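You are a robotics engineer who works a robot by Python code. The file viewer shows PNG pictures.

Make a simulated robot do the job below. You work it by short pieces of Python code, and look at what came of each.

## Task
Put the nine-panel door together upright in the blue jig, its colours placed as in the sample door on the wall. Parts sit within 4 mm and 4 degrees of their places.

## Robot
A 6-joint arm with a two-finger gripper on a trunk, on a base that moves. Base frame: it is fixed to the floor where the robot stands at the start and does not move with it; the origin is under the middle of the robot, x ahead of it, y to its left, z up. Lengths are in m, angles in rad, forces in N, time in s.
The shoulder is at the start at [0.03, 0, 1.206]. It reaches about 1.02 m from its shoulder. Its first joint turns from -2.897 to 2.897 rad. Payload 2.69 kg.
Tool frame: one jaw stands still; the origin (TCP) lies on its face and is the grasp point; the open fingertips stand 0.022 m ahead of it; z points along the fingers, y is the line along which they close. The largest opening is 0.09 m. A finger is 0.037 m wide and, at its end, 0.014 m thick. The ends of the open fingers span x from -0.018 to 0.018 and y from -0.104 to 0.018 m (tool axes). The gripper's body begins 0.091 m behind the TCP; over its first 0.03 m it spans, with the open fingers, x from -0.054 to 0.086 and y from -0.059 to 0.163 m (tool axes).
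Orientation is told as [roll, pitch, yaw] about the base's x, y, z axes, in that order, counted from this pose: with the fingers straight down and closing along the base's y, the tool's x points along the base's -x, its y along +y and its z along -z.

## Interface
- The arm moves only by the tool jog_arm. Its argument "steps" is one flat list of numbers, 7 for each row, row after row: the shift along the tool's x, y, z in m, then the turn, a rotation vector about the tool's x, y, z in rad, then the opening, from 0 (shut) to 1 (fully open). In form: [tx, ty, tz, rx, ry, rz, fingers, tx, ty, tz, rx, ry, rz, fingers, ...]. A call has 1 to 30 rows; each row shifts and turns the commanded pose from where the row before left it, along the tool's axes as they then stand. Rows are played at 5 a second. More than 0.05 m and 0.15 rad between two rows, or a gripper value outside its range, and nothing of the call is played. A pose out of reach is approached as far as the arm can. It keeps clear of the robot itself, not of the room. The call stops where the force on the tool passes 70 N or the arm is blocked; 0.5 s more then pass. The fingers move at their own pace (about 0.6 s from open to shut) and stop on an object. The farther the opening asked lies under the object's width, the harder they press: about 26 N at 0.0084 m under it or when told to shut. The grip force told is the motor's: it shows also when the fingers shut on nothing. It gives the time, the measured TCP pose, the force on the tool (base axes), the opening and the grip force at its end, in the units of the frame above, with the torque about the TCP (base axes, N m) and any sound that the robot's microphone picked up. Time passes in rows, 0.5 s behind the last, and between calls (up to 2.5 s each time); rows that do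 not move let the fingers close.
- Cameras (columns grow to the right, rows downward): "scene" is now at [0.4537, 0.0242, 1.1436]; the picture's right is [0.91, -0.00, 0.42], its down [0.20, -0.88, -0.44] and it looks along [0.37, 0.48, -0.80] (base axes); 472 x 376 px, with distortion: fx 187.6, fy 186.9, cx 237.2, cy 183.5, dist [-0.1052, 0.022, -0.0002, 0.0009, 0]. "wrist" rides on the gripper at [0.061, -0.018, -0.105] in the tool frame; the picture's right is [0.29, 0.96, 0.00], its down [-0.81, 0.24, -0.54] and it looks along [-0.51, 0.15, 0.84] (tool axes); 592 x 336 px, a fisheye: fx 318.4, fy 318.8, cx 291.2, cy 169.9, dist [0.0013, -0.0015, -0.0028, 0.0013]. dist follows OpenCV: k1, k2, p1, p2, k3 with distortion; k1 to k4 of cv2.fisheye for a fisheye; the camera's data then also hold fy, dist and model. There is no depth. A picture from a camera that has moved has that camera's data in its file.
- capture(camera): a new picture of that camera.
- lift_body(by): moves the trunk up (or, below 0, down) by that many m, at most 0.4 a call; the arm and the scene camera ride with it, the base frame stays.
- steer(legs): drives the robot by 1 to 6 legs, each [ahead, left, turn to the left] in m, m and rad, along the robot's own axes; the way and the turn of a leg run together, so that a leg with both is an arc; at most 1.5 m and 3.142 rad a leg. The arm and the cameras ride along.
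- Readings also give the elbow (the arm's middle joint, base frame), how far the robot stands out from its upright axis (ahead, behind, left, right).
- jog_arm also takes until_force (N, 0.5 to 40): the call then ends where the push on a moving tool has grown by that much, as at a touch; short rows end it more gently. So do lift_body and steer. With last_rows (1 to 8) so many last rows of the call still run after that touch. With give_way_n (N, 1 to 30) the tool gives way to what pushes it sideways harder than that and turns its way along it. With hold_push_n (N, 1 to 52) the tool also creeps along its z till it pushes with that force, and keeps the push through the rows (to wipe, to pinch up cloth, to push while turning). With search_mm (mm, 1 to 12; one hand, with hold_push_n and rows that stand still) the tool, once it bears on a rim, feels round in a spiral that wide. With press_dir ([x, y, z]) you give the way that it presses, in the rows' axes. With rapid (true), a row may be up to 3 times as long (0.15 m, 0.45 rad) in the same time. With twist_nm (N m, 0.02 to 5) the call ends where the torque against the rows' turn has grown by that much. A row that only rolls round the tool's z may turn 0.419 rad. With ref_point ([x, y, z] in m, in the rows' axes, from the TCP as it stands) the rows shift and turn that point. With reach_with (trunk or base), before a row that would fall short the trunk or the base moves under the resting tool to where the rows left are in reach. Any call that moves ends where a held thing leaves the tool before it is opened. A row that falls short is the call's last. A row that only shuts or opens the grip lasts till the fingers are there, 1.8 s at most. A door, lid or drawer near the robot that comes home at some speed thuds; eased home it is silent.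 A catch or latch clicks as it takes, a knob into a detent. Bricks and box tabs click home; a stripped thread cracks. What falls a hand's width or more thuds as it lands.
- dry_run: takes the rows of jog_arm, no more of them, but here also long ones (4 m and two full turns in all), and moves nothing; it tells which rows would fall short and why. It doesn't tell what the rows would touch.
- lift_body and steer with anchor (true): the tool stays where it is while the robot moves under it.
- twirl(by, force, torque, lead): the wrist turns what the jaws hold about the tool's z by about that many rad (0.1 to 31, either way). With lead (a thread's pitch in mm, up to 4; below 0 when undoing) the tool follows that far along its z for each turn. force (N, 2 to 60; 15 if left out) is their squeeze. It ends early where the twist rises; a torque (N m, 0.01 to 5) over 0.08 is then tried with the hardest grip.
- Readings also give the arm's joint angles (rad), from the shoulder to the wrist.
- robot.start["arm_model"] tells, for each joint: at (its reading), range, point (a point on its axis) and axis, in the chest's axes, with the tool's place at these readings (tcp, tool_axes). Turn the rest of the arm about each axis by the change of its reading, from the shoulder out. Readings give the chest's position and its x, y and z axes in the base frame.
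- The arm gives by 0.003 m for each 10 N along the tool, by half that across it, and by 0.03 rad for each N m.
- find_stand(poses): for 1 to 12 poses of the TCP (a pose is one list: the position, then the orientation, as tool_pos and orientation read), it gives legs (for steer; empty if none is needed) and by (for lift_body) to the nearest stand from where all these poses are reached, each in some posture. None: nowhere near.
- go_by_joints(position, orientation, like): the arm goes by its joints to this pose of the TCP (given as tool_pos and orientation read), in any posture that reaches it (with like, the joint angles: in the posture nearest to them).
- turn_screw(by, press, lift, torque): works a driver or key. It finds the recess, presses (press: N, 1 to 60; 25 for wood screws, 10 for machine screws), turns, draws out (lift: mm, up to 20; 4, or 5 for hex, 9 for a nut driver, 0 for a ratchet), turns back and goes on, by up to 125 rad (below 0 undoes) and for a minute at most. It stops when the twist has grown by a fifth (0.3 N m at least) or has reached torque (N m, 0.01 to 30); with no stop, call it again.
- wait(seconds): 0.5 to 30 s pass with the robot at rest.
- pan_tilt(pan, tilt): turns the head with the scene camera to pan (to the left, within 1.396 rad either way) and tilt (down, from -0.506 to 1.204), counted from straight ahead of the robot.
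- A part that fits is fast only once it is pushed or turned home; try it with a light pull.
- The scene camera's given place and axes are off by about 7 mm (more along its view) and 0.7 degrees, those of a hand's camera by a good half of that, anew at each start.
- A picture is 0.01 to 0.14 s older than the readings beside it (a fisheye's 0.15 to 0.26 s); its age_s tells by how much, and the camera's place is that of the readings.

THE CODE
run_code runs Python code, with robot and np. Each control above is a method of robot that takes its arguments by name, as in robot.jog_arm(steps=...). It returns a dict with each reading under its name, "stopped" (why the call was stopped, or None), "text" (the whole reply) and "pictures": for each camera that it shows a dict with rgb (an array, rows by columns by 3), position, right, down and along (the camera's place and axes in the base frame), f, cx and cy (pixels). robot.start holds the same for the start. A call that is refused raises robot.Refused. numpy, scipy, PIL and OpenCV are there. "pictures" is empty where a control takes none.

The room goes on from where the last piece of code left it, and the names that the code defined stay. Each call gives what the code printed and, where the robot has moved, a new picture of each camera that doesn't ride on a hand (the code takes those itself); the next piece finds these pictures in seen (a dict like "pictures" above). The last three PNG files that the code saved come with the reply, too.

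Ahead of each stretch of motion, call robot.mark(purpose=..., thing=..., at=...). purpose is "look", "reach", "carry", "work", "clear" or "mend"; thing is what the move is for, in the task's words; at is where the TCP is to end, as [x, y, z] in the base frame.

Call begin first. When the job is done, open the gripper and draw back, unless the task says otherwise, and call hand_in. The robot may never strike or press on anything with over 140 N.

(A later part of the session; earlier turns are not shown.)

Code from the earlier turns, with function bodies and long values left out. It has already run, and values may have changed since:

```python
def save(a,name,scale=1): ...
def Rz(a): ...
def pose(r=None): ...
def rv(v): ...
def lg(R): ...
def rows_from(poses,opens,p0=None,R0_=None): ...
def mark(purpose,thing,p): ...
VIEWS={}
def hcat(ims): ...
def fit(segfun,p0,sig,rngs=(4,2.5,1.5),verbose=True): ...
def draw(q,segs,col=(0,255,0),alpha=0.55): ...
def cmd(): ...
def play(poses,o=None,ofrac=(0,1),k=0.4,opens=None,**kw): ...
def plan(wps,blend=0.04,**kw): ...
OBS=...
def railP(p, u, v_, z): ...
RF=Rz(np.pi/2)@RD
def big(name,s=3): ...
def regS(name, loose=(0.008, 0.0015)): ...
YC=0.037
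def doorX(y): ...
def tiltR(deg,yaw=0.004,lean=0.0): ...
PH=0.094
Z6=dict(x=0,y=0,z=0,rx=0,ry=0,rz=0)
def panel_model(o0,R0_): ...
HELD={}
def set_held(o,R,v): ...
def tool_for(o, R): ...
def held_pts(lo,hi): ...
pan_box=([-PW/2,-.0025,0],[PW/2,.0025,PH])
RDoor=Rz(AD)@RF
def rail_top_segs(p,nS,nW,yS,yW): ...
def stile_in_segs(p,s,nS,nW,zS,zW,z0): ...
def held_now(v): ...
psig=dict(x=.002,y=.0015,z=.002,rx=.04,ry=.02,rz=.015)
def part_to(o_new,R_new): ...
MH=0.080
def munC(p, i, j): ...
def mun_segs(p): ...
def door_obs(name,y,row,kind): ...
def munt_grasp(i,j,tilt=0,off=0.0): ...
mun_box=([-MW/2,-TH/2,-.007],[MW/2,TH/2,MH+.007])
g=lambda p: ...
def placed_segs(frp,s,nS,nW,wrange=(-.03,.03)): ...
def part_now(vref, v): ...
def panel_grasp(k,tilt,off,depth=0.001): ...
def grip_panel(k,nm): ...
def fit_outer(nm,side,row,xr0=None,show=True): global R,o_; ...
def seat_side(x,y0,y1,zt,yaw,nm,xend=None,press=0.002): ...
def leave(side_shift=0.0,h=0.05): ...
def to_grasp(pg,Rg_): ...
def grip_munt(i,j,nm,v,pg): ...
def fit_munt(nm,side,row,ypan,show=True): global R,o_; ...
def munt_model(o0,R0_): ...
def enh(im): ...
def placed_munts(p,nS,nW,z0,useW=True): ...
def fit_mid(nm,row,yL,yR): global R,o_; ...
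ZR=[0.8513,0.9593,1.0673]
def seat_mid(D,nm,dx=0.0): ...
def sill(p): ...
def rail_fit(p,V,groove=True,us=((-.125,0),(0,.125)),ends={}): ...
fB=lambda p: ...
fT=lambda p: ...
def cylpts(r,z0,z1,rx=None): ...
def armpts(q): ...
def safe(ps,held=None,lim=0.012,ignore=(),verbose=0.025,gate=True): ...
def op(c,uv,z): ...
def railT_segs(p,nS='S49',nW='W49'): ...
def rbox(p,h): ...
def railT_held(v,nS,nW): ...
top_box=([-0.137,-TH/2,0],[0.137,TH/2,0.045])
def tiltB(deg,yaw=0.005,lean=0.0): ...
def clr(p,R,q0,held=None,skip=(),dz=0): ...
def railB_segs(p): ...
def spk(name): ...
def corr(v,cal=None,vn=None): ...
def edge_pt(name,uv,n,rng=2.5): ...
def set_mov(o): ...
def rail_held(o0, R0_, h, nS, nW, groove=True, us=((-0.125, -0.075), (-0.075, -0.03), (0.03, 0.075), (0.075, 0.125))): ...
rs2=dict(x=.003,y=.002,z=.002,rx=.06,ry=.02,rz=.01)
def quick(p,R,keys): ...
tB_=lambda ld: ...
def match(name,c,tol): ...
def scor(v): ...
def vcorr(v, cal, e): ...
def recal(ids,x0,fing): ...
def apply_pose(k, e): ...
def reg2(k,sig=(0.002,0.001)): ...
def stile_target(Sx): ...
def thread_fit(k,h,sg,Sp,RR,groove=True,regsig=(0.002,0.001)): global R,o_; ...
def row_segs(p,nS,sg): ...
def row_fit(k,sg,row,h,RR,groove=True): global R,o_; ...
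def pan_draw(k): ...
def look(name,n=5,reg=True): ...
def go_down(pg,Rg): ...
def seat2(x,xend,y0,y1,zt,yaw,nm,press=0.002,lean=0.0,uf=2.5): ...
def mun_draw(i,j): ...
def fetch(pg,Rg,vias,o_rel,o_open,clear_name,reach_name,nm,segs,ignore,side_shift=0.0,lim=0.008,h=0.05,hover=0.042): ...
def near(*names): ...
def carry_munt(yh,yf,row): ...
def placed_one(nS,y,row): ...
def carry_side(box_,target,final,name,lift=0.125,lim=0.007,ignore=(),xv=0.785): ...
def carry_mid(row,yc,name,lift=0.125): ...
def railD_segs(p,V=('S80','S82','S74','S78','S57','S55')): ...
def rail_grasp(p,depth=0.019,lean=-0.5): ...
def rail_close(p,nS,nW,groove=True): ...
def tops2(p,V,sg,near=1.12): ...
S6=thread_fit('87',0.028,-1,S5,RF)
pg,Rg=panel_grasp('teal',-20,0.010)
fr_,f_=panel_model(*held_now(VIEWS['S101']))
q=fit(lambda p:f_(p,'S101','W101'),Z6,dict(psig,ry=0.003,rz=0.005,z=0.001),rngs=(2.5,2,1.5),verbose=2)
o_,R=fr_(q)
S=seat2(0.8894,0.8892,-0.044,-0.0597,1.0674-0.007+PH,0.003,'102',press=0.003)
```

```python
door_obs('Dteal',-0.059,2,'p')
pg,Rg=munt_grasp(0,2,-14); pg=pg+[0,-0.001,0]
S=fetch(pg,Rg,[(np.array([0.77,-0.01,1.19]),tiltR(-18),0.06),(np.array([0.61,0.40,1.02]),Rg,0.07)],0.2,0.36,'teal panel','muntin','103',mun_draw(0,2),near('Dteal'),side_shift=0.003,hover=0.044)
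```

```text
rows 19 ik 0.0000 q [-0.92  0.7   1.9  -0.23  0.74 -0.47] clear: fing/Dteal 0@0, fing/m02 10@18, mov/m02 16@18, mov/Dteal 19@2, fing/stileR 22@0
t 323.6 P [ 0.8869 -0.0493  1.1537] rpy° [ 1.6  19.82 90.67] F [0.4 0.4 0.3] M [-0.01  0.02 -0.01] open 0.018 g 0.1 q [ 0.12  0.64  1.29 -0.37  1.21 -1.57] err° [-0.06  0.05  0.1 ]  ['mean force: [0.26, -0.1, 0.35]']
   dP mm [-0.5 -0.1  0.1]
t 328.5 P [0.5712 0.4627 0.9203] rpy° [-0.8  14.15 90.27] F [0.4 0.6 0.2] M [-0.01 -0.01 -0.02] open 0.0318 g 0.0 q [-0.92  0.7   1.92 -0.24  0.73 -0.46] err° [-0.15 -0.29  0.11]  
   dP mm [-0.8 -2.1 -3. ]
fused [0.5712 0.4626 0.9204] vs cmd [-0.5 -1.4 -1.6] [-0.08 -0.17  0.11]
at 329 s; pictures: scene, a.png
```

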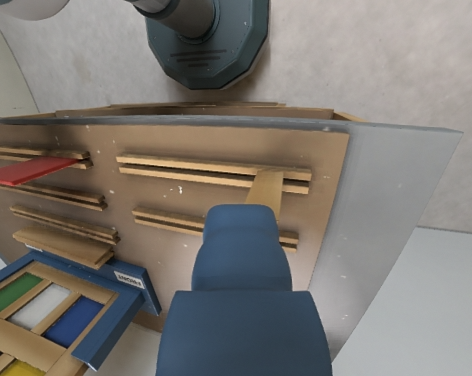

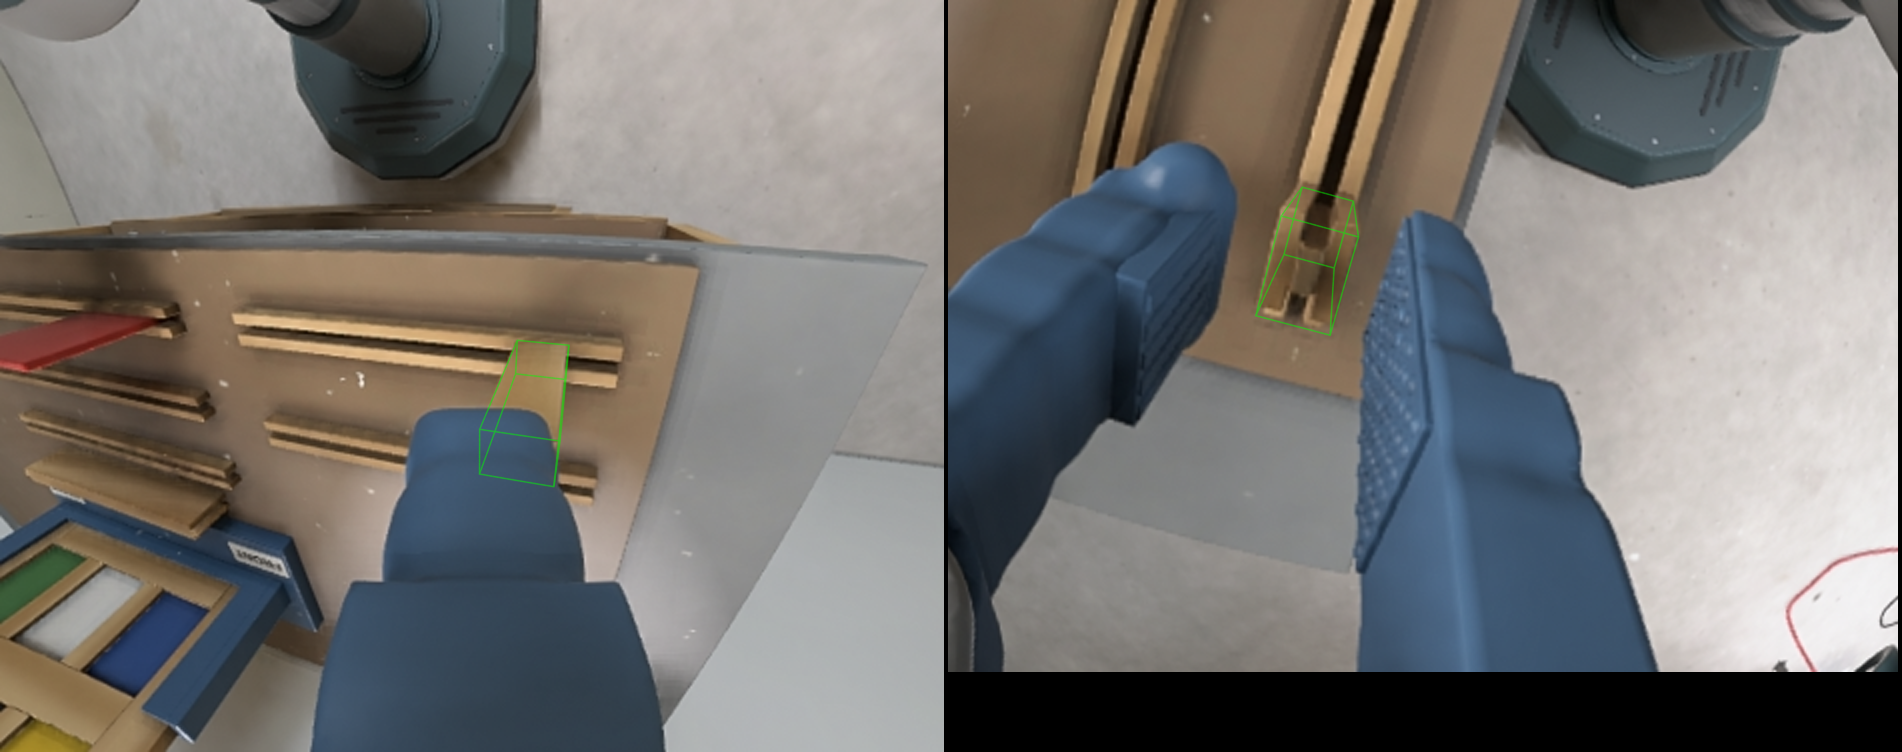

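```python
r=go_down(pg,Rg)
p_,_=pose()
grip_munt(0,2,'104',dict(tp=p_),pg); set_mov(0.0195)
HELD['o']+=HELD['R']@[0.001,0,0.002]
r=carry_munt(0.004,-0.0115,2)
S,W=look('105',5)
D,top=fit_munt('105',-1,2,-0.059)
```

```text
t 329.6 P [0.5759 0.4641 0.8781] rpy° [-0.63 14.04 90.33] F [-1.1 -0.4  0.5] M [-0.02  0.02 -0.01] open 0.0318 g 0.0 q [-0.91  0.79  1.9  -0.26  0.66 -0.44] err° [-0.04 -0.13  0.13]  
   dP mm [ 0.1 -0.7 -1.2]
t 330.5 P [0.5757 0.4635 0.8778] rpy° [-0.52 14.09 90.33] F [0.2 0.4 0.3] M [-0.03 -0.02  0.  ] open 0.0188 g 26.5 q [-0.92  0.79  1.89 -0.26  0.66 -0.44] err° [-0.08  0.03  0.05]  
   dP mm [-0.3 -1.  -1. ]
fused [0.5756 0.464  0.878 ] vs cmd [-0.5 -0.6 -0.8] [-0.05  0.07  0.04]
[-0.0009 -0.0087 -0.0035]
rows 18 ik 0.0000 q [ 0.09  0.6   1.31 -0.26  1.22 -1.58] clear: fing/Dteal 6@17, mov/Dteal 6@17, held/Dteal 9@17, held/table 9@0, held/rail2 10@17
Traceback (most recent call last):
  File "code177", line 5, in <module>
    r=carry_munt(0.004,-0.0115,2)
  File "code143", line 6, in carry_munt
    safe(ps,held_pts(*mun_box),lim=0.006,ignore=['held/table'],verbose=0.022)
    ~~~~^^^^^^^^^^^^^^^^^^^^^^^^^^^^^^^^^^^^^^^^^^^^^^^^^^^^^^^^^^^^^^^^^^^^^
  File "code84", line 34, in safe
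    if gate: assert not bad and E.max()<0.002,('unsafe',bad,E.max())
                    ^^^^^^^^^^^^^^^^^^^^^^^^^
AssertionError: ('unsafe', [('fing', 'Dteal')], np.float64(1.808846730654822e-06))
at 331 s; pictures: scene
```

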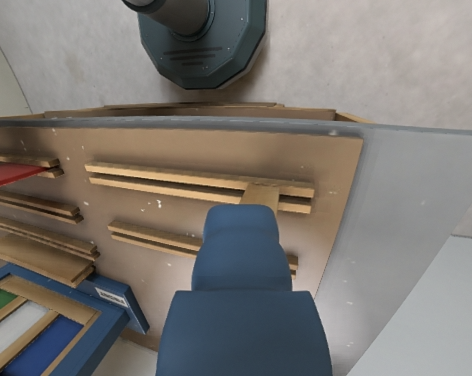

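```python
r=carry_munt(0.0065,-0.0115,2)
S,W=look('105',5)
D,top=fit_munt('105',-1,2,-0.059)
```

```text
rows 18 ik 0.0000 q [ 0.08  0.6   1.31 -0.26  1.23 -1.57] clear: fing/Dteal 6@17, mov/Dteal 7@17, held/table 9@0, held/rail2 10@17, held/Dteal 11@17
Traceback (most recent call last):
  File "code178", line 1, in <module>
    r=carry_munt(0.0065,-0.0115,2)
  File "code143", line 6, in carry_munt
    safe(ps,held_pts(*mun_box),lim=0.006,ignore=['held/table'],verbose=0.022)
    ~~~~^^^^^^^^^^^^^^^^^^^^^^^^^^^^^^^^^^^^^^^^^^^^^^^^^^^^^^^^^^^^^^^^^^^^^
  File "code84", line 34, in safe
    if gate: assert not bad and E.max()<0.002,('unsafe',bad,E.max())
                    ^^^^^^^^^^^^^^^^^^^^^^^^^
AssertionError: ('unsafe', [('fing', 'Dteal')], np.float64(1.7962431688469524e-06))
at 331 s; pictures: none, as the robot has not moved
```

```python
def carry_munt(yh,yf,row):
    pc,Rc=cmd(); hp,hR=tool_for(np.array([doorX(yh),yh,ZR[row]+0.017+MH]),RDoor); s=np.sign(yf-yh)
    zz=max(pc[2]+0.135,hp[2]+0.03)
    w=[(pc+[0,0,0.12],Rc,0.04),(np.array([0.765,min(pc[1],hp[1]+0.03),zz]),hR,0.07),(hp+[-0.004,-s*0.006,0.028],hR,0.012),(hp,hR)]
    ps=plan(w,v0=0.008)
    safe(ps,held_pts(*mun_box),lim=0.005,ignore=['held/table'],verbose=0.022)
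    mark('carry','muntin',tool_for(np.array([doorX(yf),yf,ZR[row]+MH]),RDoor)[0])
    return play(ps)
r=carry_munt(0.0045,-0.0115,2)
S,W=look('105',5)
D,top=fit_munt('105',-1,2,-0.059)
```

```text
rows 18 ik 0.0000 q [ 0.09  0.6   1.31 -0.26  1.22 -1.58] clear: fing/Dteal 6@17, mov/Dteal 7@17, held/table 9@0, held/Dteal 9@17, held/rail2 10@17
t 335.3 P [0.8785 0.0014 1.1628] rpy° [ 0.23 13.92 90.44] F [-0.7  0.4 -0.2] M [-0.02  0.01  0.01] open 0.0188 g 26.2 q [ 0.08  0.58  1.34 -0.26  1.21 -1.57] err° [ 0.14 -0.23  0.  ]  
   dP mm [-1.5 -2.3 -1.1]
fused [0.8789 0.0021 1.1631] vs cmd [-0.5 -0.7 -0.3] [ 0.09 -0.11  0.01]
reg S105 15 [ 1.1  0.1 -0.3] [ 0.9 -1.   0.1]
x=-0.0001(0.2)  y=0.0004(0.1)  z=0.0005(0.4)  rx=0.0018(3.5)  ry=0.0022(2.4)  rz=-0.0023(6.7)
0S105:0.1/2 | 1S105:0.8/1 | 3W105:-0.2/1 | 5W105:0.5/2 | 6W105:-0.4/2 | 7W105:0.2/1 | 8W105:-0.0/1 | 9W105:-0.1/1 | 10W105:0.1/1 | 12W105:0.1/1 | 13W105:-0.2/1 | 14W105:0.1/1
muntin top [0.8873 0.003  1.1638] tenon [0.8877 0.003  1.0768] rot° [ 0.0198 -0.308   0.3118]
xr=0.8892(0.1)  ar=0.0029(1.9)  zr=1.0673(0.2)
0S105:0.1/4 | 1W105:-0.2/2 | 2S105:-0.1/4 | 3W105:0.3/3 | 4S105:-0.1/4 | 5W105:-0.5/2 | 6S105:0.0/4 | 7W105:0.2/1
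x=0.0006(0.5)  y=0.0005(0.1)  z=0.0013(0.2)  rx=-0.0017(14.0)  ry=0.0001(2.9)  rz=-0.0046(4.7)
0S105:-0.0/2 | 1S105:0.1/6 | 3W105:0.0/8 | 4W105:0.0/8
panel free corner top [ 0.8881 -0.0184  1.1537] bottom [ 0.8879 -0.0184  1.0597] stile corner [ 0.8887 -0.1009  1.1537]
at 335 s; pictures: scene, a.png
```

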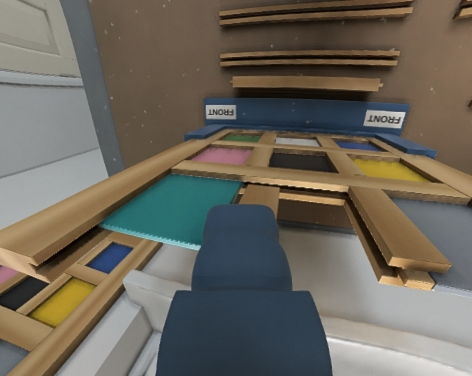

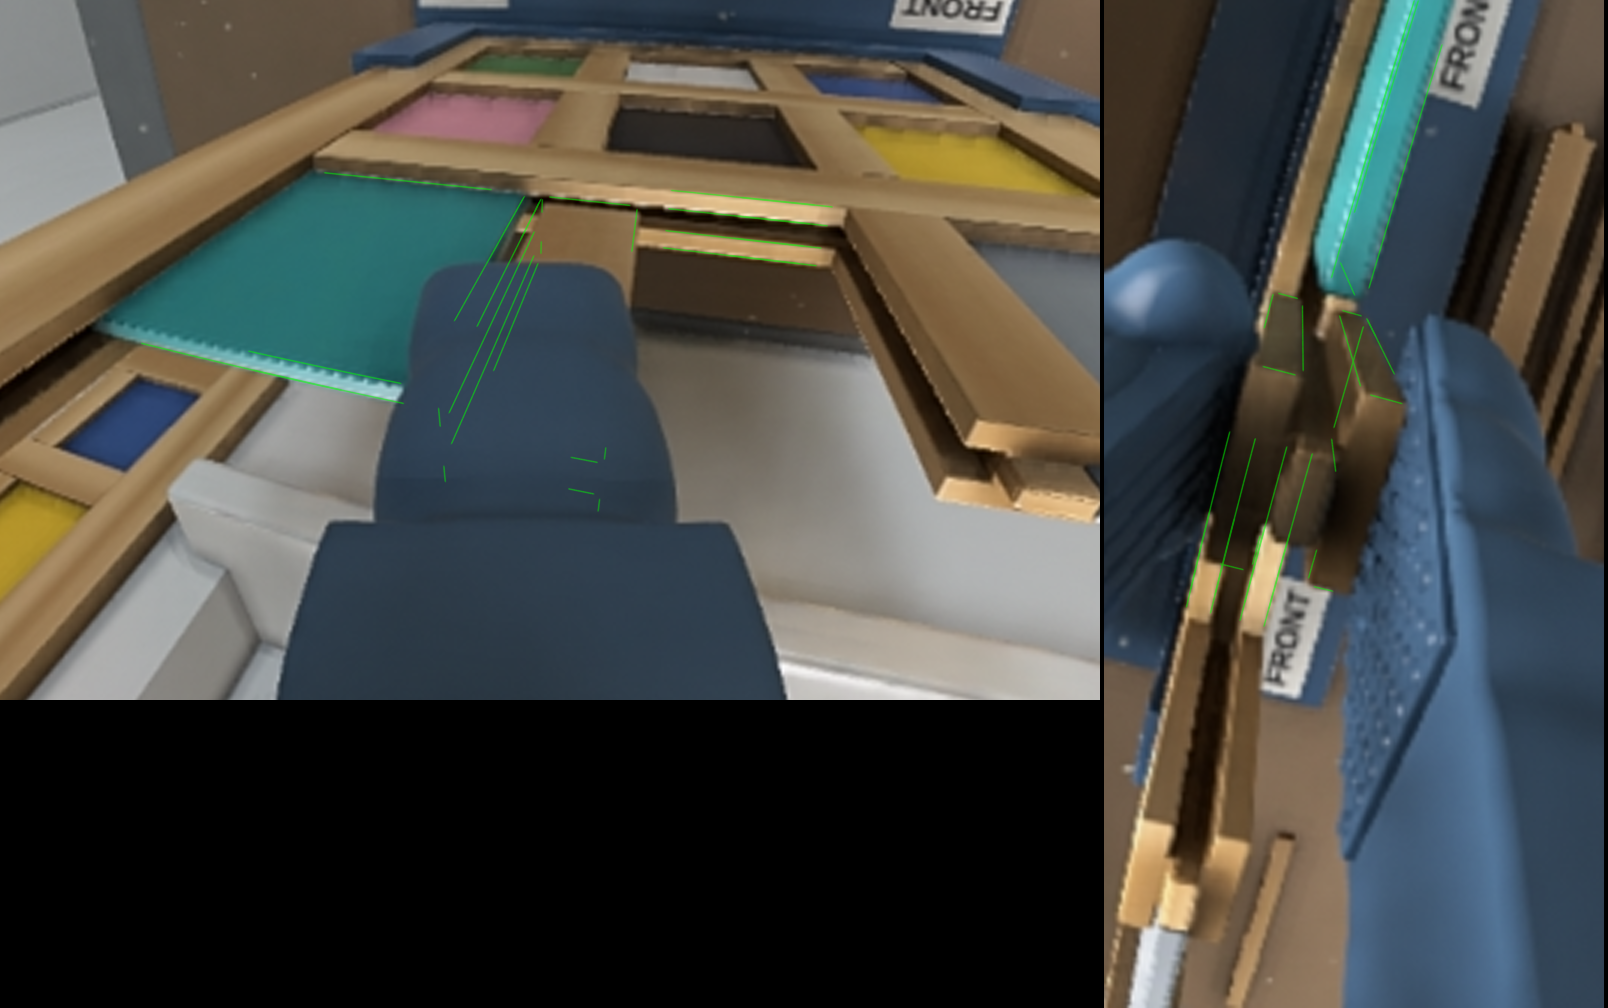

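```python
S=seat2(0.8891,0.8887,0.003,-0.0118,1.1468,0.003,'106',lean=-0.002,press=0.0035)
print(part_now(VIEWS['S105'],S)[0])
regS('S106',(0.001,0.0005)); placed_one('S106',-0.0118,2);
```

```text
rows 9
t 337.9 P [ 0.8798 -0.0119  1.1449] rpy° [ 0.69 13.87 90.56] F [-0.1  0.9  0.3] M [-0.01 -0.05  0.01] open 0.0188 g 25.7 q [ 0.1   0.61  1.34 -0.26  1.18 -1.58] err° [0.16 0.11 0.15] stopped in row 9: the force on the tool changed by as much as was asked; the commanded pose now lies on the row's line, as far along as the tool got ["stopped in row 9: the force on the tool changed by as much as was asked; the commanded pose now lies on the row's line, as far along as the tool got"]
   dP mm [-0.8  0.1  1.9]
fused [ 0.8805 -0.0116  1.1448] vs cmd [ 0.7  0.3 -0.1] [-0.02  0.09 -0.  ]
[ 0.8888 -0.0107  1.1454]
reg S106 15 [ 0.6  0.2 -0.9] [ 0.9 -1.2 -0.1]
x=0.8882(0.2)  y=-0.0118(2.0)
2S106:-0.0/2
at 338 s; pictures: scene, a.png
```

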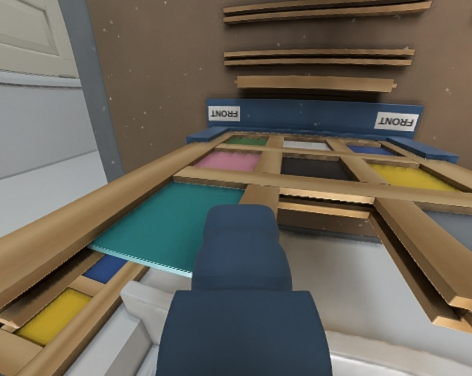

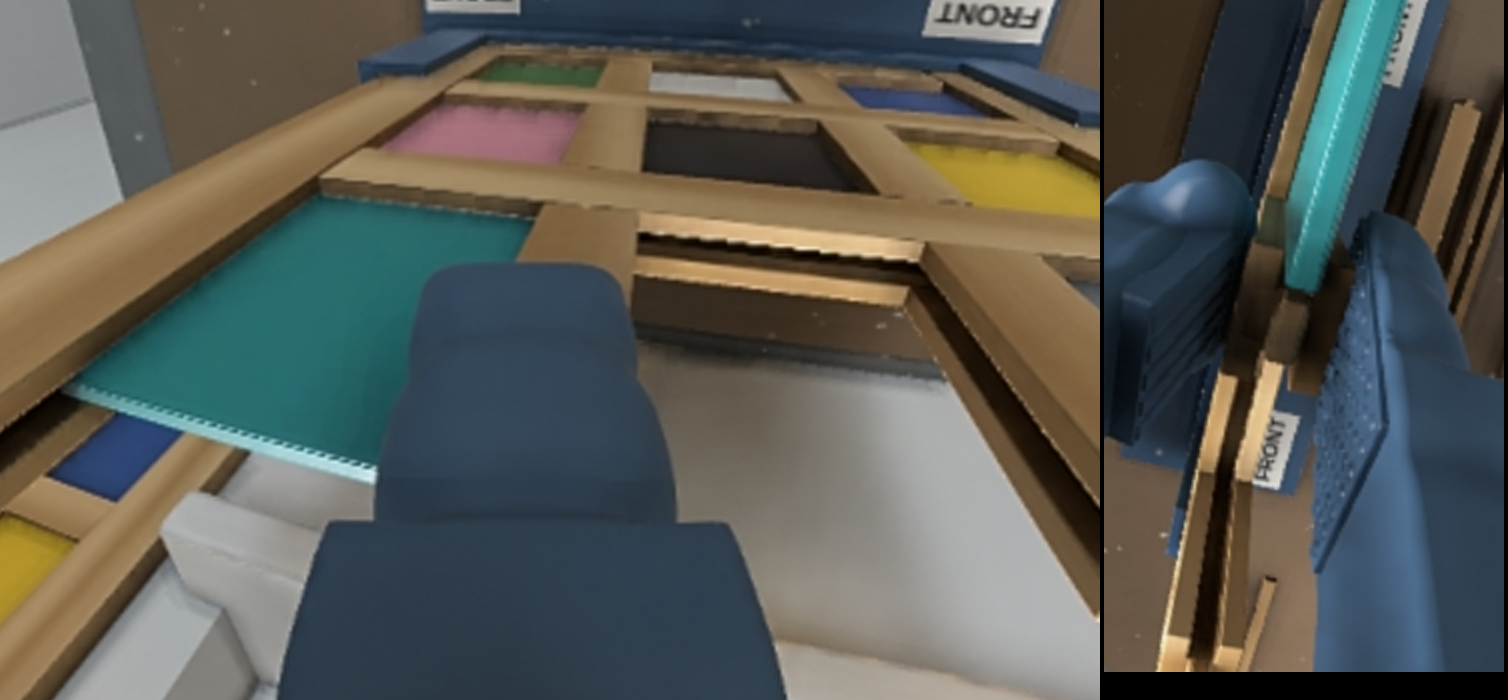

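```python
door_obs('Dm2R',-0.0107,2,'m')
pg,Rg=panel_grasp('red',0,0.0)
tst=[(np.array([0.78,0.0,1.18]),tiltR(-10)),(pg+[0,0,0.1],Rg),(pg+[0,0,0.04],Rg),(pg,Rg)]
d=robot.dry_run(steps=rows_from(tst,[0.18]*4,*cmd()))['text']; print(d); assert 'every row' in d
S=fetch(pg,Rg,[(np.array([0.78,0.01,1.18]),tiltR(-10),0.05)],0.34,0.18,'muntin','red panel','107',pan_draw('red'),near('Dm2R','Dteal'))
```

```text
every row is in reach
rows 13 ik 0.0000 q [-0.11  0.45  2.49  0.    0.2  -1.47] clear: fing/Dm2R 0@0, mov/Dm2R 5@1, fing/Dteal 7@0, mov/Dteal 13@1, fing/red 16@12
t 338.4 P [ 0.8808 -0.0113  1.1452] rpy° [ 0.69 13.87 90.56] F [-0.5  0.1  0. ] M [0.   0.   0.01] open 0.0308 g 0.0 q [ 0.1   0.61  1.34 -0.26  1.18 -1.58] err° [0. 0. 0.]  ['mean force: [0.16, -0.17, 0.66]']
   dP mm [1.  0.7 0.3]
t 341.4 P [0.5824 0.1476 0.9217] rpy° [-0.06  0.34 90.04] F [-0.2 -0.  -2. ] M [-0.01  0.01 -0.04] open 0.0168 g 0.0 q [-0.12  0.45  2.49 -0.04  0.2  -1.42] err° [-0.34 -0.06 -0.3 ]  
   dP mm [ 0.6  2.4 -1.8]
fused [0.5832 0.1472 0.9217] vs cmd [ 1.1  1.1 -1.1] [-0.26 -0.01 -0.06]
at 341 s; pictures: scene, a.png
```

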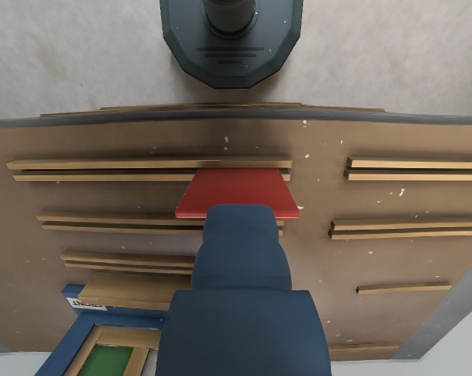

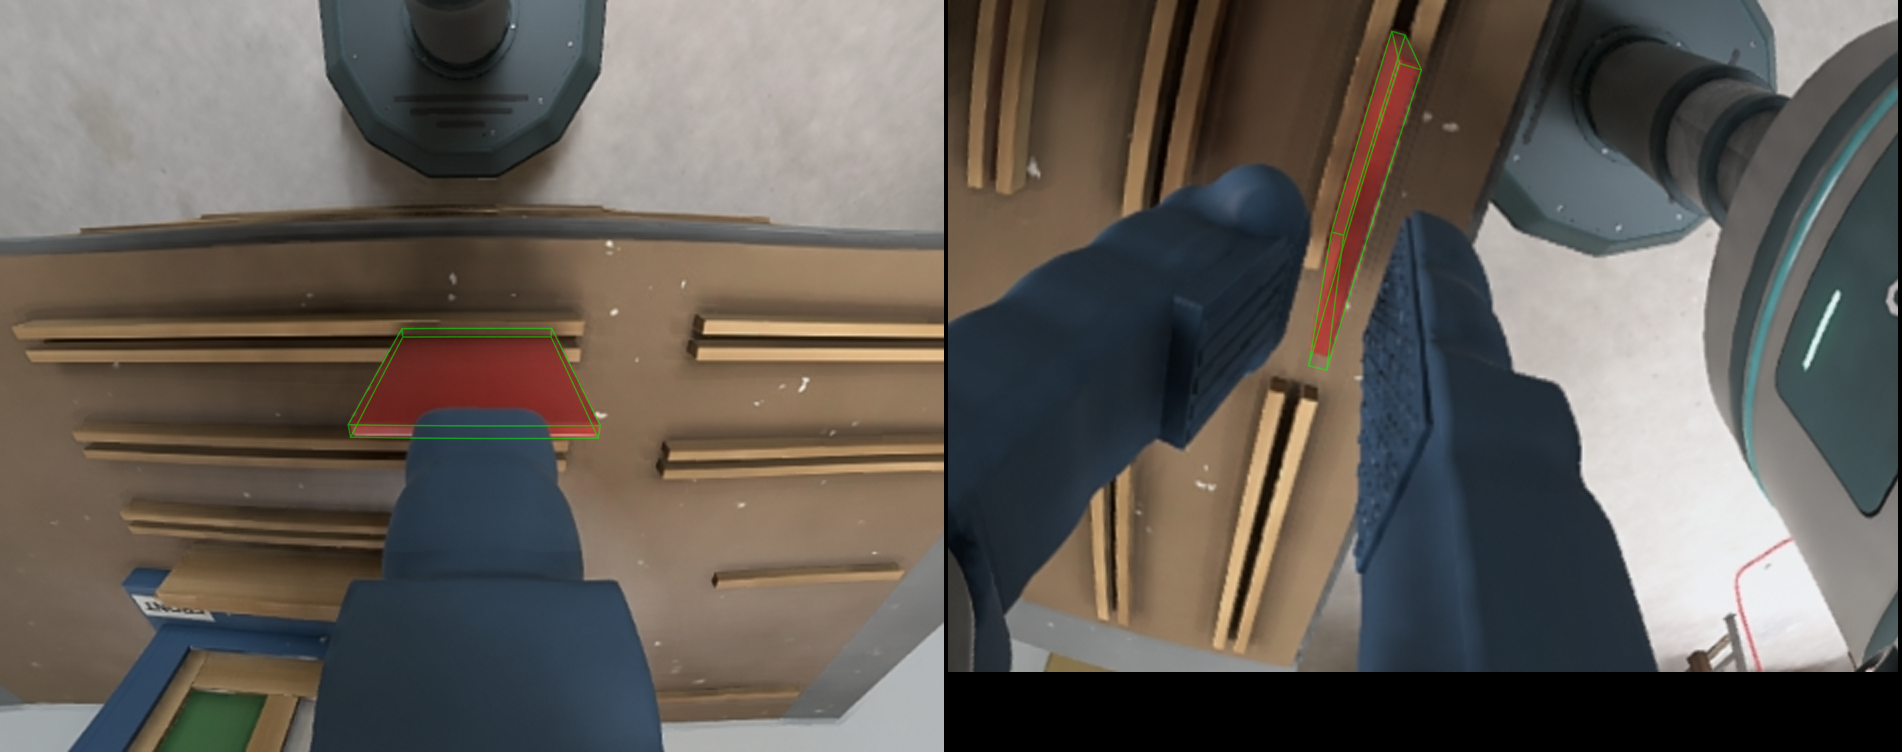

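```python
r=go_down(pg,Rg)
grip_panel('red','108'); set_mov(0.006)
r=carry_mid(2,0.0378,'red',lift=0.06)
S,W=look('109',6)
D=fit_mid('109',2,0.0865,-0.011)
```

```text
t 342.5 P [0.5863 0.1454 0.8805] rpy° [ 0.   -0.17 90.67] F [-0.8  0.7  0.5] M [0.   0.   0.03] open 0.0168 g 0.0 q [-0.1   0.58  2.47  0.03  0.09 -1.5 ] err° [0.17 0.   0.33]  
   dP mm [ 0.6  0.2 -1. ]
t 343.5 P [0.586  0.1457 0.8803] rpy° [ 0.29 -0.17 90.5 ] F [-1.5 -0.2 -0.2] M [-0.04  0.09 -0.04] open 0.0058 g 25.5 q [-0.1   0.58  2.46  0.02  0.1  -1.5 ] err° [0.1  0.29 0.03]  ['mean force: [-0.26, 0.01, -0.01]']
   dP mm [ 0.1  0.5 -0.8]
fused [0.5861 0.1452 0.8804] vs cmd [ 0.1 -0.1 -0.7] [0.05 0.31 0.07]
[ 0.     -0.0019 -0.0021]
rows 14 ik 0.0000 q [ 0.12  0.61  1.04  0.    1.51 -1.69] clear: held/table 6@0, held/Dm2L 9@13, held/Dm2R 9@13, held/Dgrey 16@13, held/Dteal 17@13
t 346.7 P [0.8858 0.0381 1.2559] rpy° [ 1.15  0.   90.1 ] F [ 0.4  0.2 -0.5] M [ 0.02  0.   -0.02] open 0.0058 g 25.0 q [ 0.11  0.59  1.06 -0.    1.51 -1.69] err° [-0.12  0.03 -0.27]  
   dP mm [-0.9  0.3  0. ]
fused [0.8856 0.0376 1.2559] vs cmd [-0.7 -0.3  0. ] [-0.11  0.1  -0.12]
reg S109 25 [ 0.3  0.5 -0.6] [ 0.9 -1.6 -0. ]
x=0.0004(0.2)  y=0.0003(0.1)  z=0.0003(0.2)  rx=0.0014(1.2)  ry=-0.0042(3.2)  rz=0.0037(1.4)
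0W109:0.2/4 | 1S109:-0.5/1 | 2S109:-0.4/1 | 3S109:0.2/8 | 4S109:0.7/7 | 5W109:-0.1/3 | 6W109:0.6/3 | 8S109:0.1/8 | 9W109:-0.1/6
panel top [0.8873 0.0373 1.2577] bottom L [0.8874 0.0786 1.1638] R [ 0.8871 -0.0039  1.1637] rot° [ 0.0832  0.037  -0.2649]
xtL=0.8887(0.2)  xbL=0.8884(0.7)  ytL=0.0867(0.3)  ybL=0.0873(0.8)  xtR=0.8901(0.1)  xbR=0.8889(0.7)  ytR=-0.0109(0.2)  ybR=-0.0100(0.8)  z=1.1467(0.4)
0S109:-0.1/1 | 1S109:-0.0/2 | 2S109:-0.1/2 | 3S109:-0.2/1 | 4S109:0.1/1 | 5S109:-0.1/2 | 6S109:0.0/1 | 7S109:-0.2/1 | 8S109:-0.1/1 | 9S109:-0.5/1 | 10W109:0.1/2 | 12W109:0.2/1
at 347 s; pictures: scene, a.png
```

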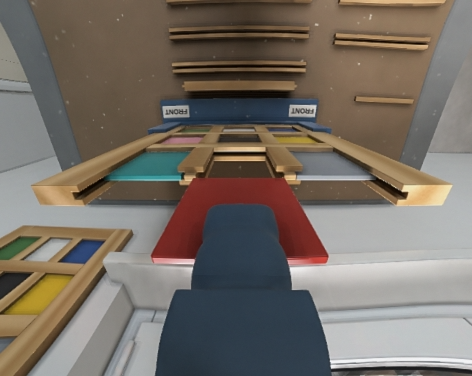

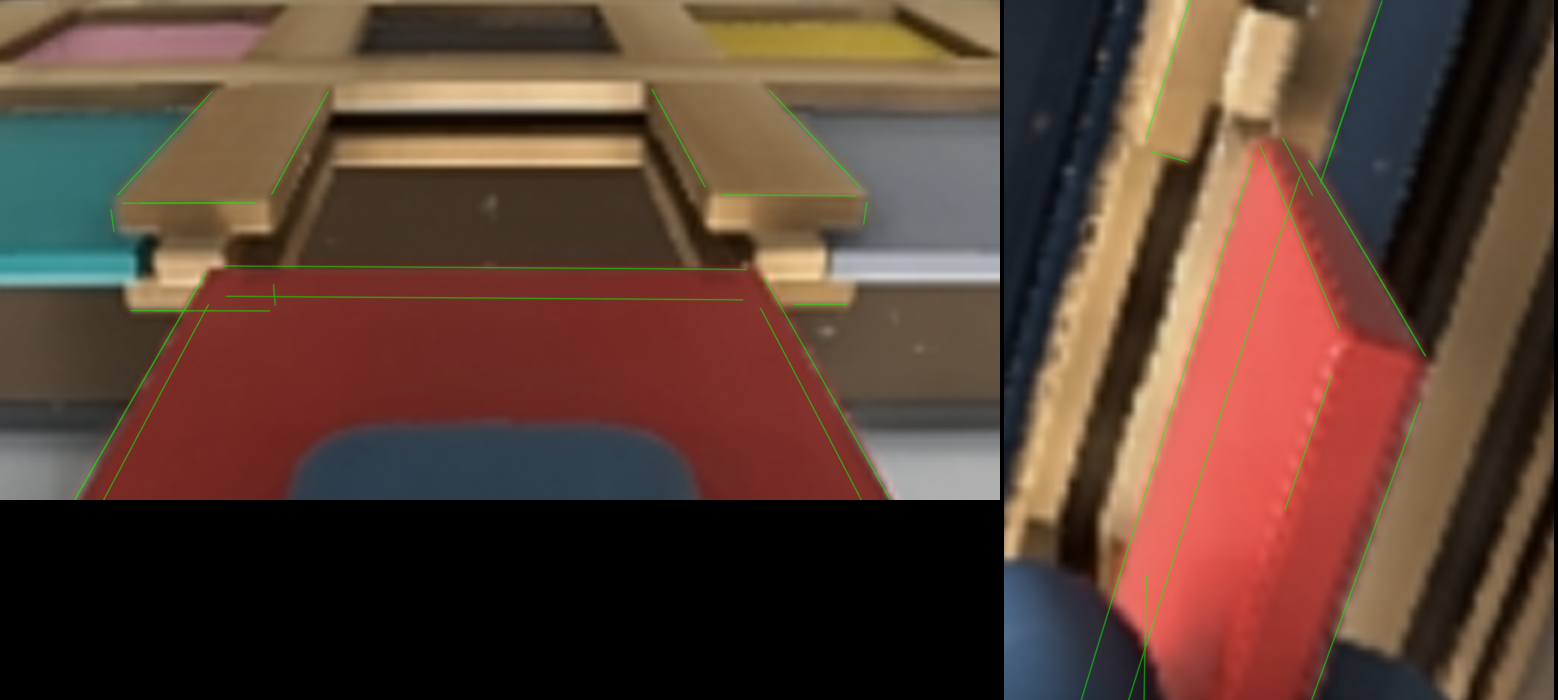

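```python
S=seat_mid(D,'110',dx=-0.0001)
print(part_now(VIEWS['S109'],S)[0])
```

```text
t 352.1 P [0.8892 0.0385 1.1585] rpy° [ 0.92  0.06 91.13] F [-0.3  0.5 -0.3] M [-0.02  0.04  0.03] open 0.0058 g 24.8 q [ 0.11  0.62  1.26 -0.    1.27 -1.7 ] err° [-0.04 -0.17  0.43] stopped in row 24: the force on the tool changed by as much as was asked; the commanded pose now lies on the row's line, as far along as the tool got ["stopped in row 24: the force on the tool changed by as much as was asked; the commanded pose now lies on the row's line, as far along as the tool got"]
   dP mm [ 1.3 -0.4 10.6]
fused [0.8888 0.0379 1.1578] vs cmd [-0.4 -0.7 -0.7] [ 0.01  0.02 -0.03]
[0.8905 0.0375 1.1596]
at 352 s; pictures: scene, a.png
```

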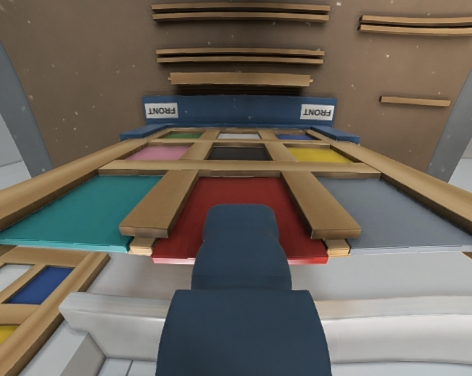

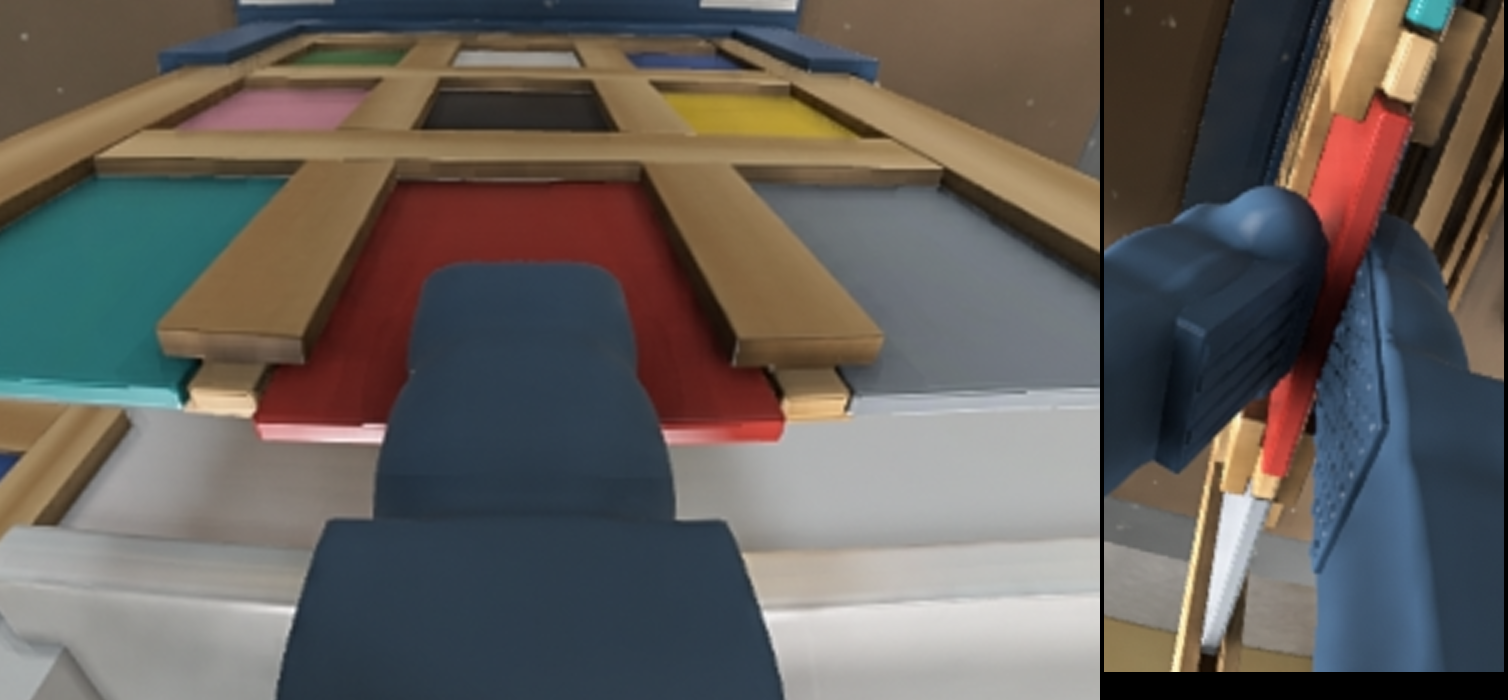

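```python
pc,Rc=cmd(); Rn=Rz(-0.005)@Rc
mark('mend','red panel',pc+[-0.0015,0,-0.0055])
ps=[(pc+[-0.0016,0,0.0005],Rn),(pc+[-0.0016,0,-0.002],Rn),(pc+[-0.0016,0,-0.0055],Rn),(pc+[-0.0016,0,-0.009],Rn)]
r=play(ps,until_force=2.5)
S,W=look('111',5)
print(part_now(VIEWS['S109'],S)[0])
save(hcat([big('S111',3)['rgb'][350:1050,200:1300],big('W111',2)['rgb'][0:672,350:750]]),'a.png')
```

```text
t 353.5 P [0.888  0.0368 1.1523] rpy° [ 1.09 -0.11 90.67] F [ 0.1 -0.9  1.1] M [ 0.07  0.01 -0.01] open 0.0058 g 25.1 q [ 0.12  0.63  1.27  0.    1.26 -1.7 ] err° [ 0.17  0.17 -0.17] stopped in row 4: the force on the tool changed by as much as was asked; the commanded pose now lies on the row's line, as far along as the tool got ["stopped in row 4: the force on the tool changed by as much as was asked; the commanded pose now lies on the row's line, as far along as the tool got"]
   dP mm [ 0.4 -1.8  2.8]
fused [0.8883 0.0373 1.1524] vs cmd [0.2 0.5 0.1] [ 0.   -0.03 -0.09]
[0.8899 0.0369 1.1542]
at 354 s; pictures: scene, a.png
```

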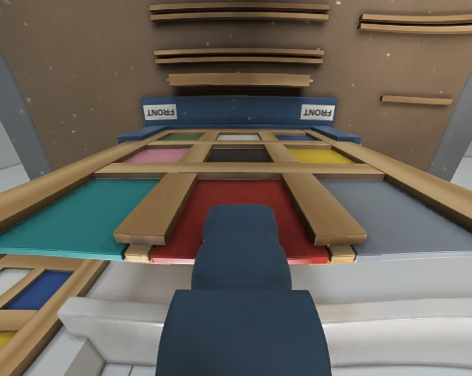

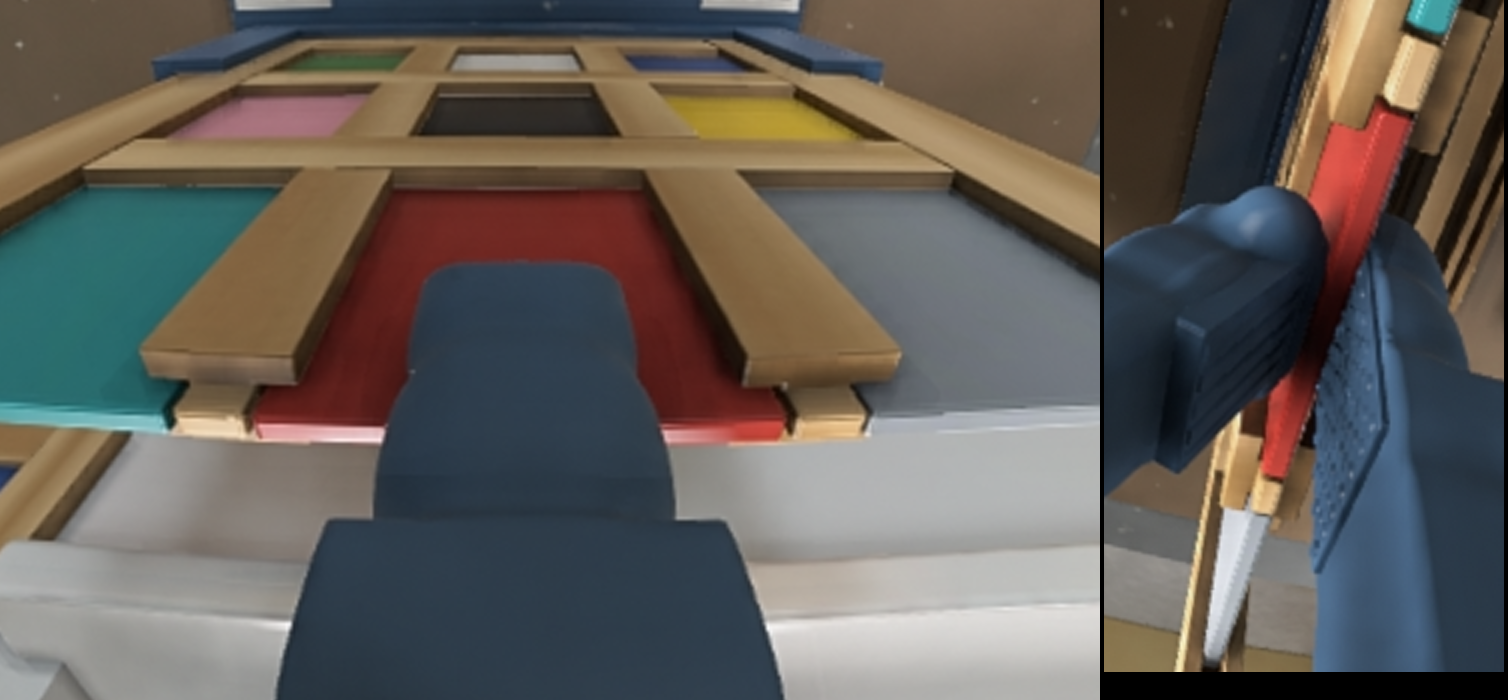

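```python
door_obs('Dred',0.037,2,'p')
RT_=dict(x=0.7847,y=0.0367,a=0.002,z=0.8341)
pg,Rg=rail_grasp(RT_,0.021)
S=fetch(pg,Rg,[(np.array([0.772,0.037,1.195]),tiltR(0),0.06)],0.2,0.37,'red panel','top rail','112',rbox(RT_,0),near('Dred'),hover=0.04)
```

```text
rows 12 ik 0.0000 q [ 0.14  0.78  1.89  0.    0.45 -1.72] clear: fing/Dred 0@0, fing/Dm2R 16@0, fing/Dm2L 19@0, fing/railT 19@11
t 354.2 P [0.8875 0.0369 1.1524] rpy° [ 1.09 -0.11 90.67] F [ 0.7 -0.3  0.3] M [-0.02 -0.04  0.03] open 0.0182 g 0.1 q [ 0.12  0.62  1.27  0.    1.26 -1.7 ] err° [0. 0. 0.]  ['mean force: [-0.17, -0.13, 0.58]']
   dP mm [-0.5  0.1  0.1]
t 357.1 P [0.7685 0.0368 0.8752] rpy° [-0.46  0.17 89.87] F [0.6 0.5 1. ] M [0.01 0.01 0.01] open 0.0327 g 0.2 q [ 0.14  0.77  1.91  0.    0.45 -1.71] err° [-0.17  0.04 -0.24]  
   dP mm [-2.   0.1  0.1]
fused [0.769  0.0373 0.8754] vs cmd [-0.6  0.5  0.3] [-0.02 -0.01 -0.22]
at 357 s; pictures: scene, a.png
```

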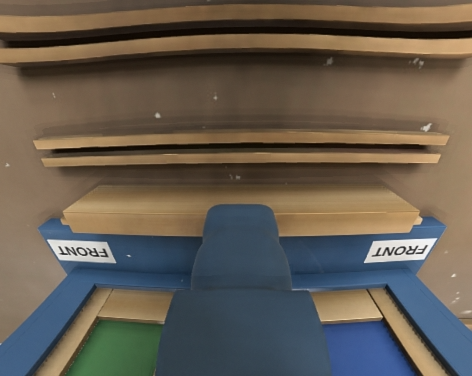

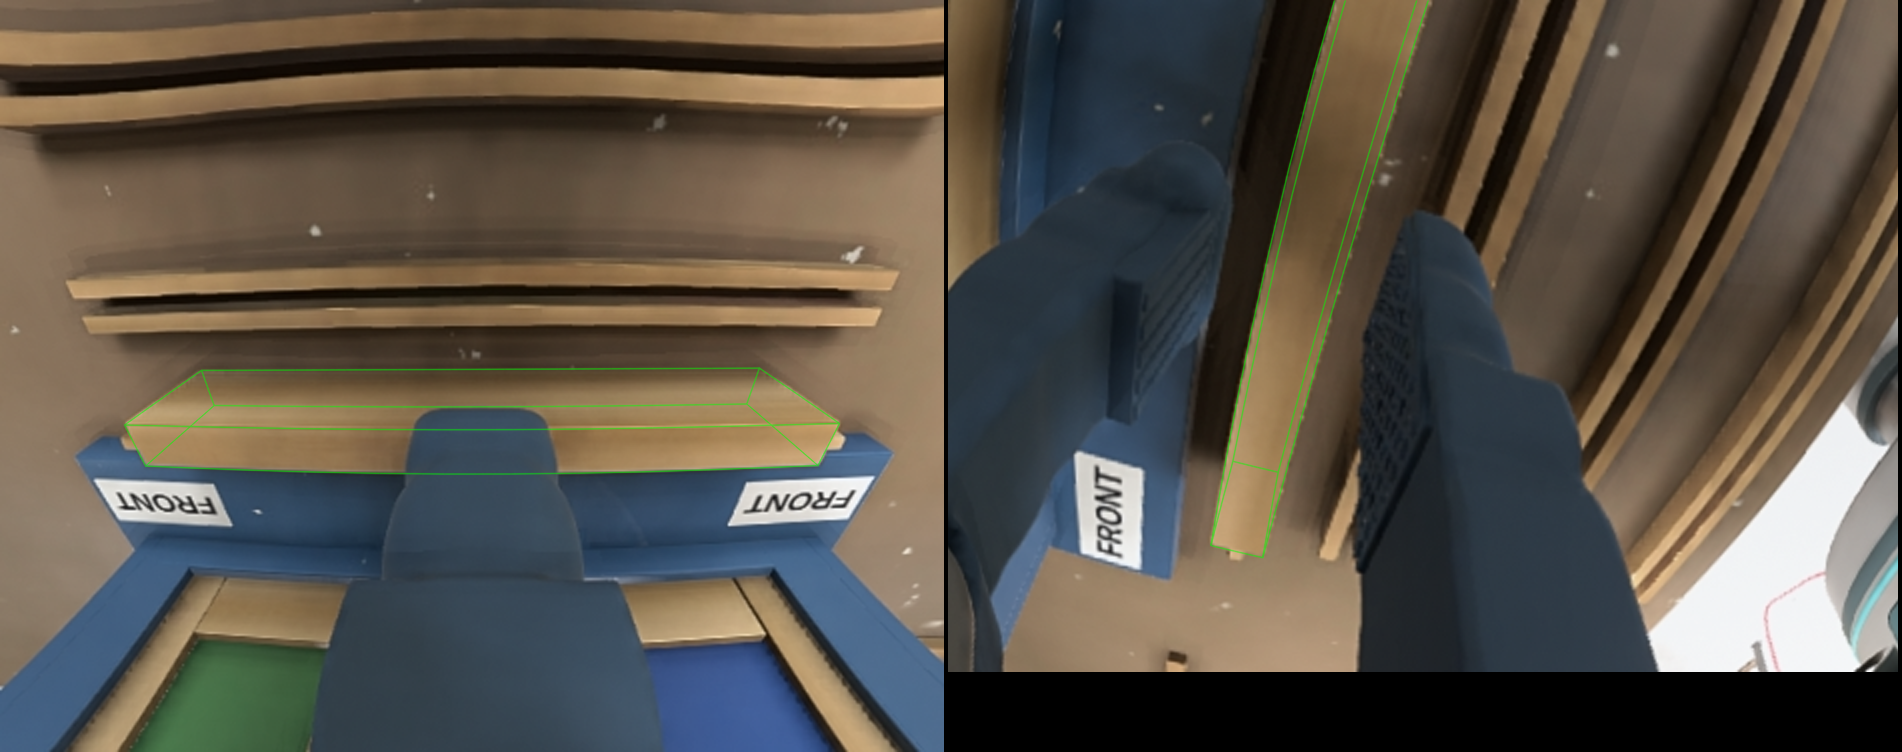

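```python
r=go_down(pg,Rg)
r=play([cmd()]*2,opens=[0.24,0.0],k=0)
assert 0.017<r['opening']<0.022
S,W=look('113',3); set_mov(0.0195); OBS.pop('railT')
set_held(railP(RT_,0,0,RT_['z']),Rz(RT_['a'])@RF,S); HELD['o'][1]=-0.0089; HELD['R']=rv([0.012,0,0.001]); print(HELD['o'])
frB,fB_=rail_held(*held_now(S),0.045,'S113','W113',groove=False)
qB=fit(fB_,Z6,rs2,verbose=1); o_,R=frB(qB); set_held(o_,R,S); print(HELD['o'],lg(HELD['R']))
HB=held_pts(*top_box); RthF=Rz(0.0065)@RF
hp,hR=tool_for(np.array([0.8890,0.0372,1.1925+0.014+0.045]),RthF)
pc,Rc=cmd()
ps=plan([(pc+[0,0,0.08],Rc,0.03),(np.array([0.785,hp[1],1.28]),hR,0.06),(hp+[-0.02,0,0.024],hR,0.02),(hp,hR)],v0=0.008,v1=0.006)
safe(ps,HB,lim=0.011,ignore=['held/table'],verbose=0.03)
mark('carry','top rail',tool_for(np.array([doorX(YC),YC,ZR[2]+0.08+0.045]),RthF)[0])
r=play(ps)
S,W=look('114',6)
S7=thread_fit('114',0.045,-1,dict(S6,y1R=-0.0942,y1L=0.1693),RF,groove=False)
```

```text
t 358.2 P [0.7733 0.0372 0.8351] rpy° [-0.46  0.17 89.87] F [ 0.9 -0.5 -0.6] M [ 0.03 -0.01 -0.01] open 0.0327 g 0.1 q [ 0.14  0.86  1.87  0.    0.39 -1.7 ] err° [-0.17  0.04 -0.24]  
   dP mm [-0.9  0.5  0. ]
t 359.1 P [0.7736 0.0375 0.8343] rpy° [-0.46  0.06 90.16] F [-0.  -0.1 -0.2] M [ 0.   -0.02  0.03] open 0.0191 g 25.8 q [ 0.14  0.87  1.87  0.    0.4  -1.71] err° [0.01 0.02 0.14]  ['mean force: [0.12, -0.41, 0.11]']
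   dP mm [-0.2  0.6 -0.8]
fused [0.7738 0.0373 0.835 ] vs cmd [-0.   0.4 -0.1] [0.06 0.12 0.13]
[ 0.0006 -0.0089  0.0009]
x=-0.0009(0.3)  y=-0.0001(0.0)  z=-0.0002(0.1)  rx=0.0047(2.5)  ry=0.0031(0.9)  rz=0.0002(0.6)
[-0.0004 -0.009   0.0008] [0.0167 0.0031 0.0013]
rows 14 ik 0.0000 q [ 0.12  0.58  1.09  0.    1.49 -1.7 ] clear: held/table 5@0, held/stileL 13@13, held/stileR 13@13, held/jigbase 14@0, mov/jigbase 15@0, fing/rackstrip 15@0, held/rackstrip 18@0, fing/table 29@0
t 362.3 P [0.8806 0.0378 1.2533] rpy° [ 1.09  0.06 90.16] F [-0.1  1.1 -1.5] M [-0.   -0.01  0.  ] open 0.0191 g 26.0 q [ 0.12  0.57  1.1  -0.    1.48 -1.69] err° [-0.24  0.13 -0.29]  
   dP mm [0.6 1.  0.9]
fused [0.8808 0.0375 1.2531] vs cmd [0.5 0.3 0.3] [-0.13  0.01 -0.17]
reg 114 [24, 1] [ 1.2 -1.2  0.3] [-0.4  0.6 -0.3]
x=-0.0001(0.3)  y=-0.0003(0.0)  z=0.0000(0.1)  rx=-0.0082(2.0)  ry=-0.0020(0.9)  rz=0.0006(0.6)
x0L=0.8864(0.7)  y0L=0.1689(1.0)  x1L=0.8877(0.4)  y1L=0.1691(0.8)  x0R=0.8884(0.7)  y0R=-0.0942(1.0)  x1R=0.8894(0.4)  y1R=-0.0939(0.8)  zt=1.1926(0.6)  w=0.0449(0.3)
rail [0.8896 0.0385 1.2519] rot° [-0.04  0.46  0.07]
left end  dX 1.4  gapY 0.6  dz 14.2
right end dX 0.0  gapY 2.4  dz 14.4
at 362 s; pictures: scene, a.png
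```

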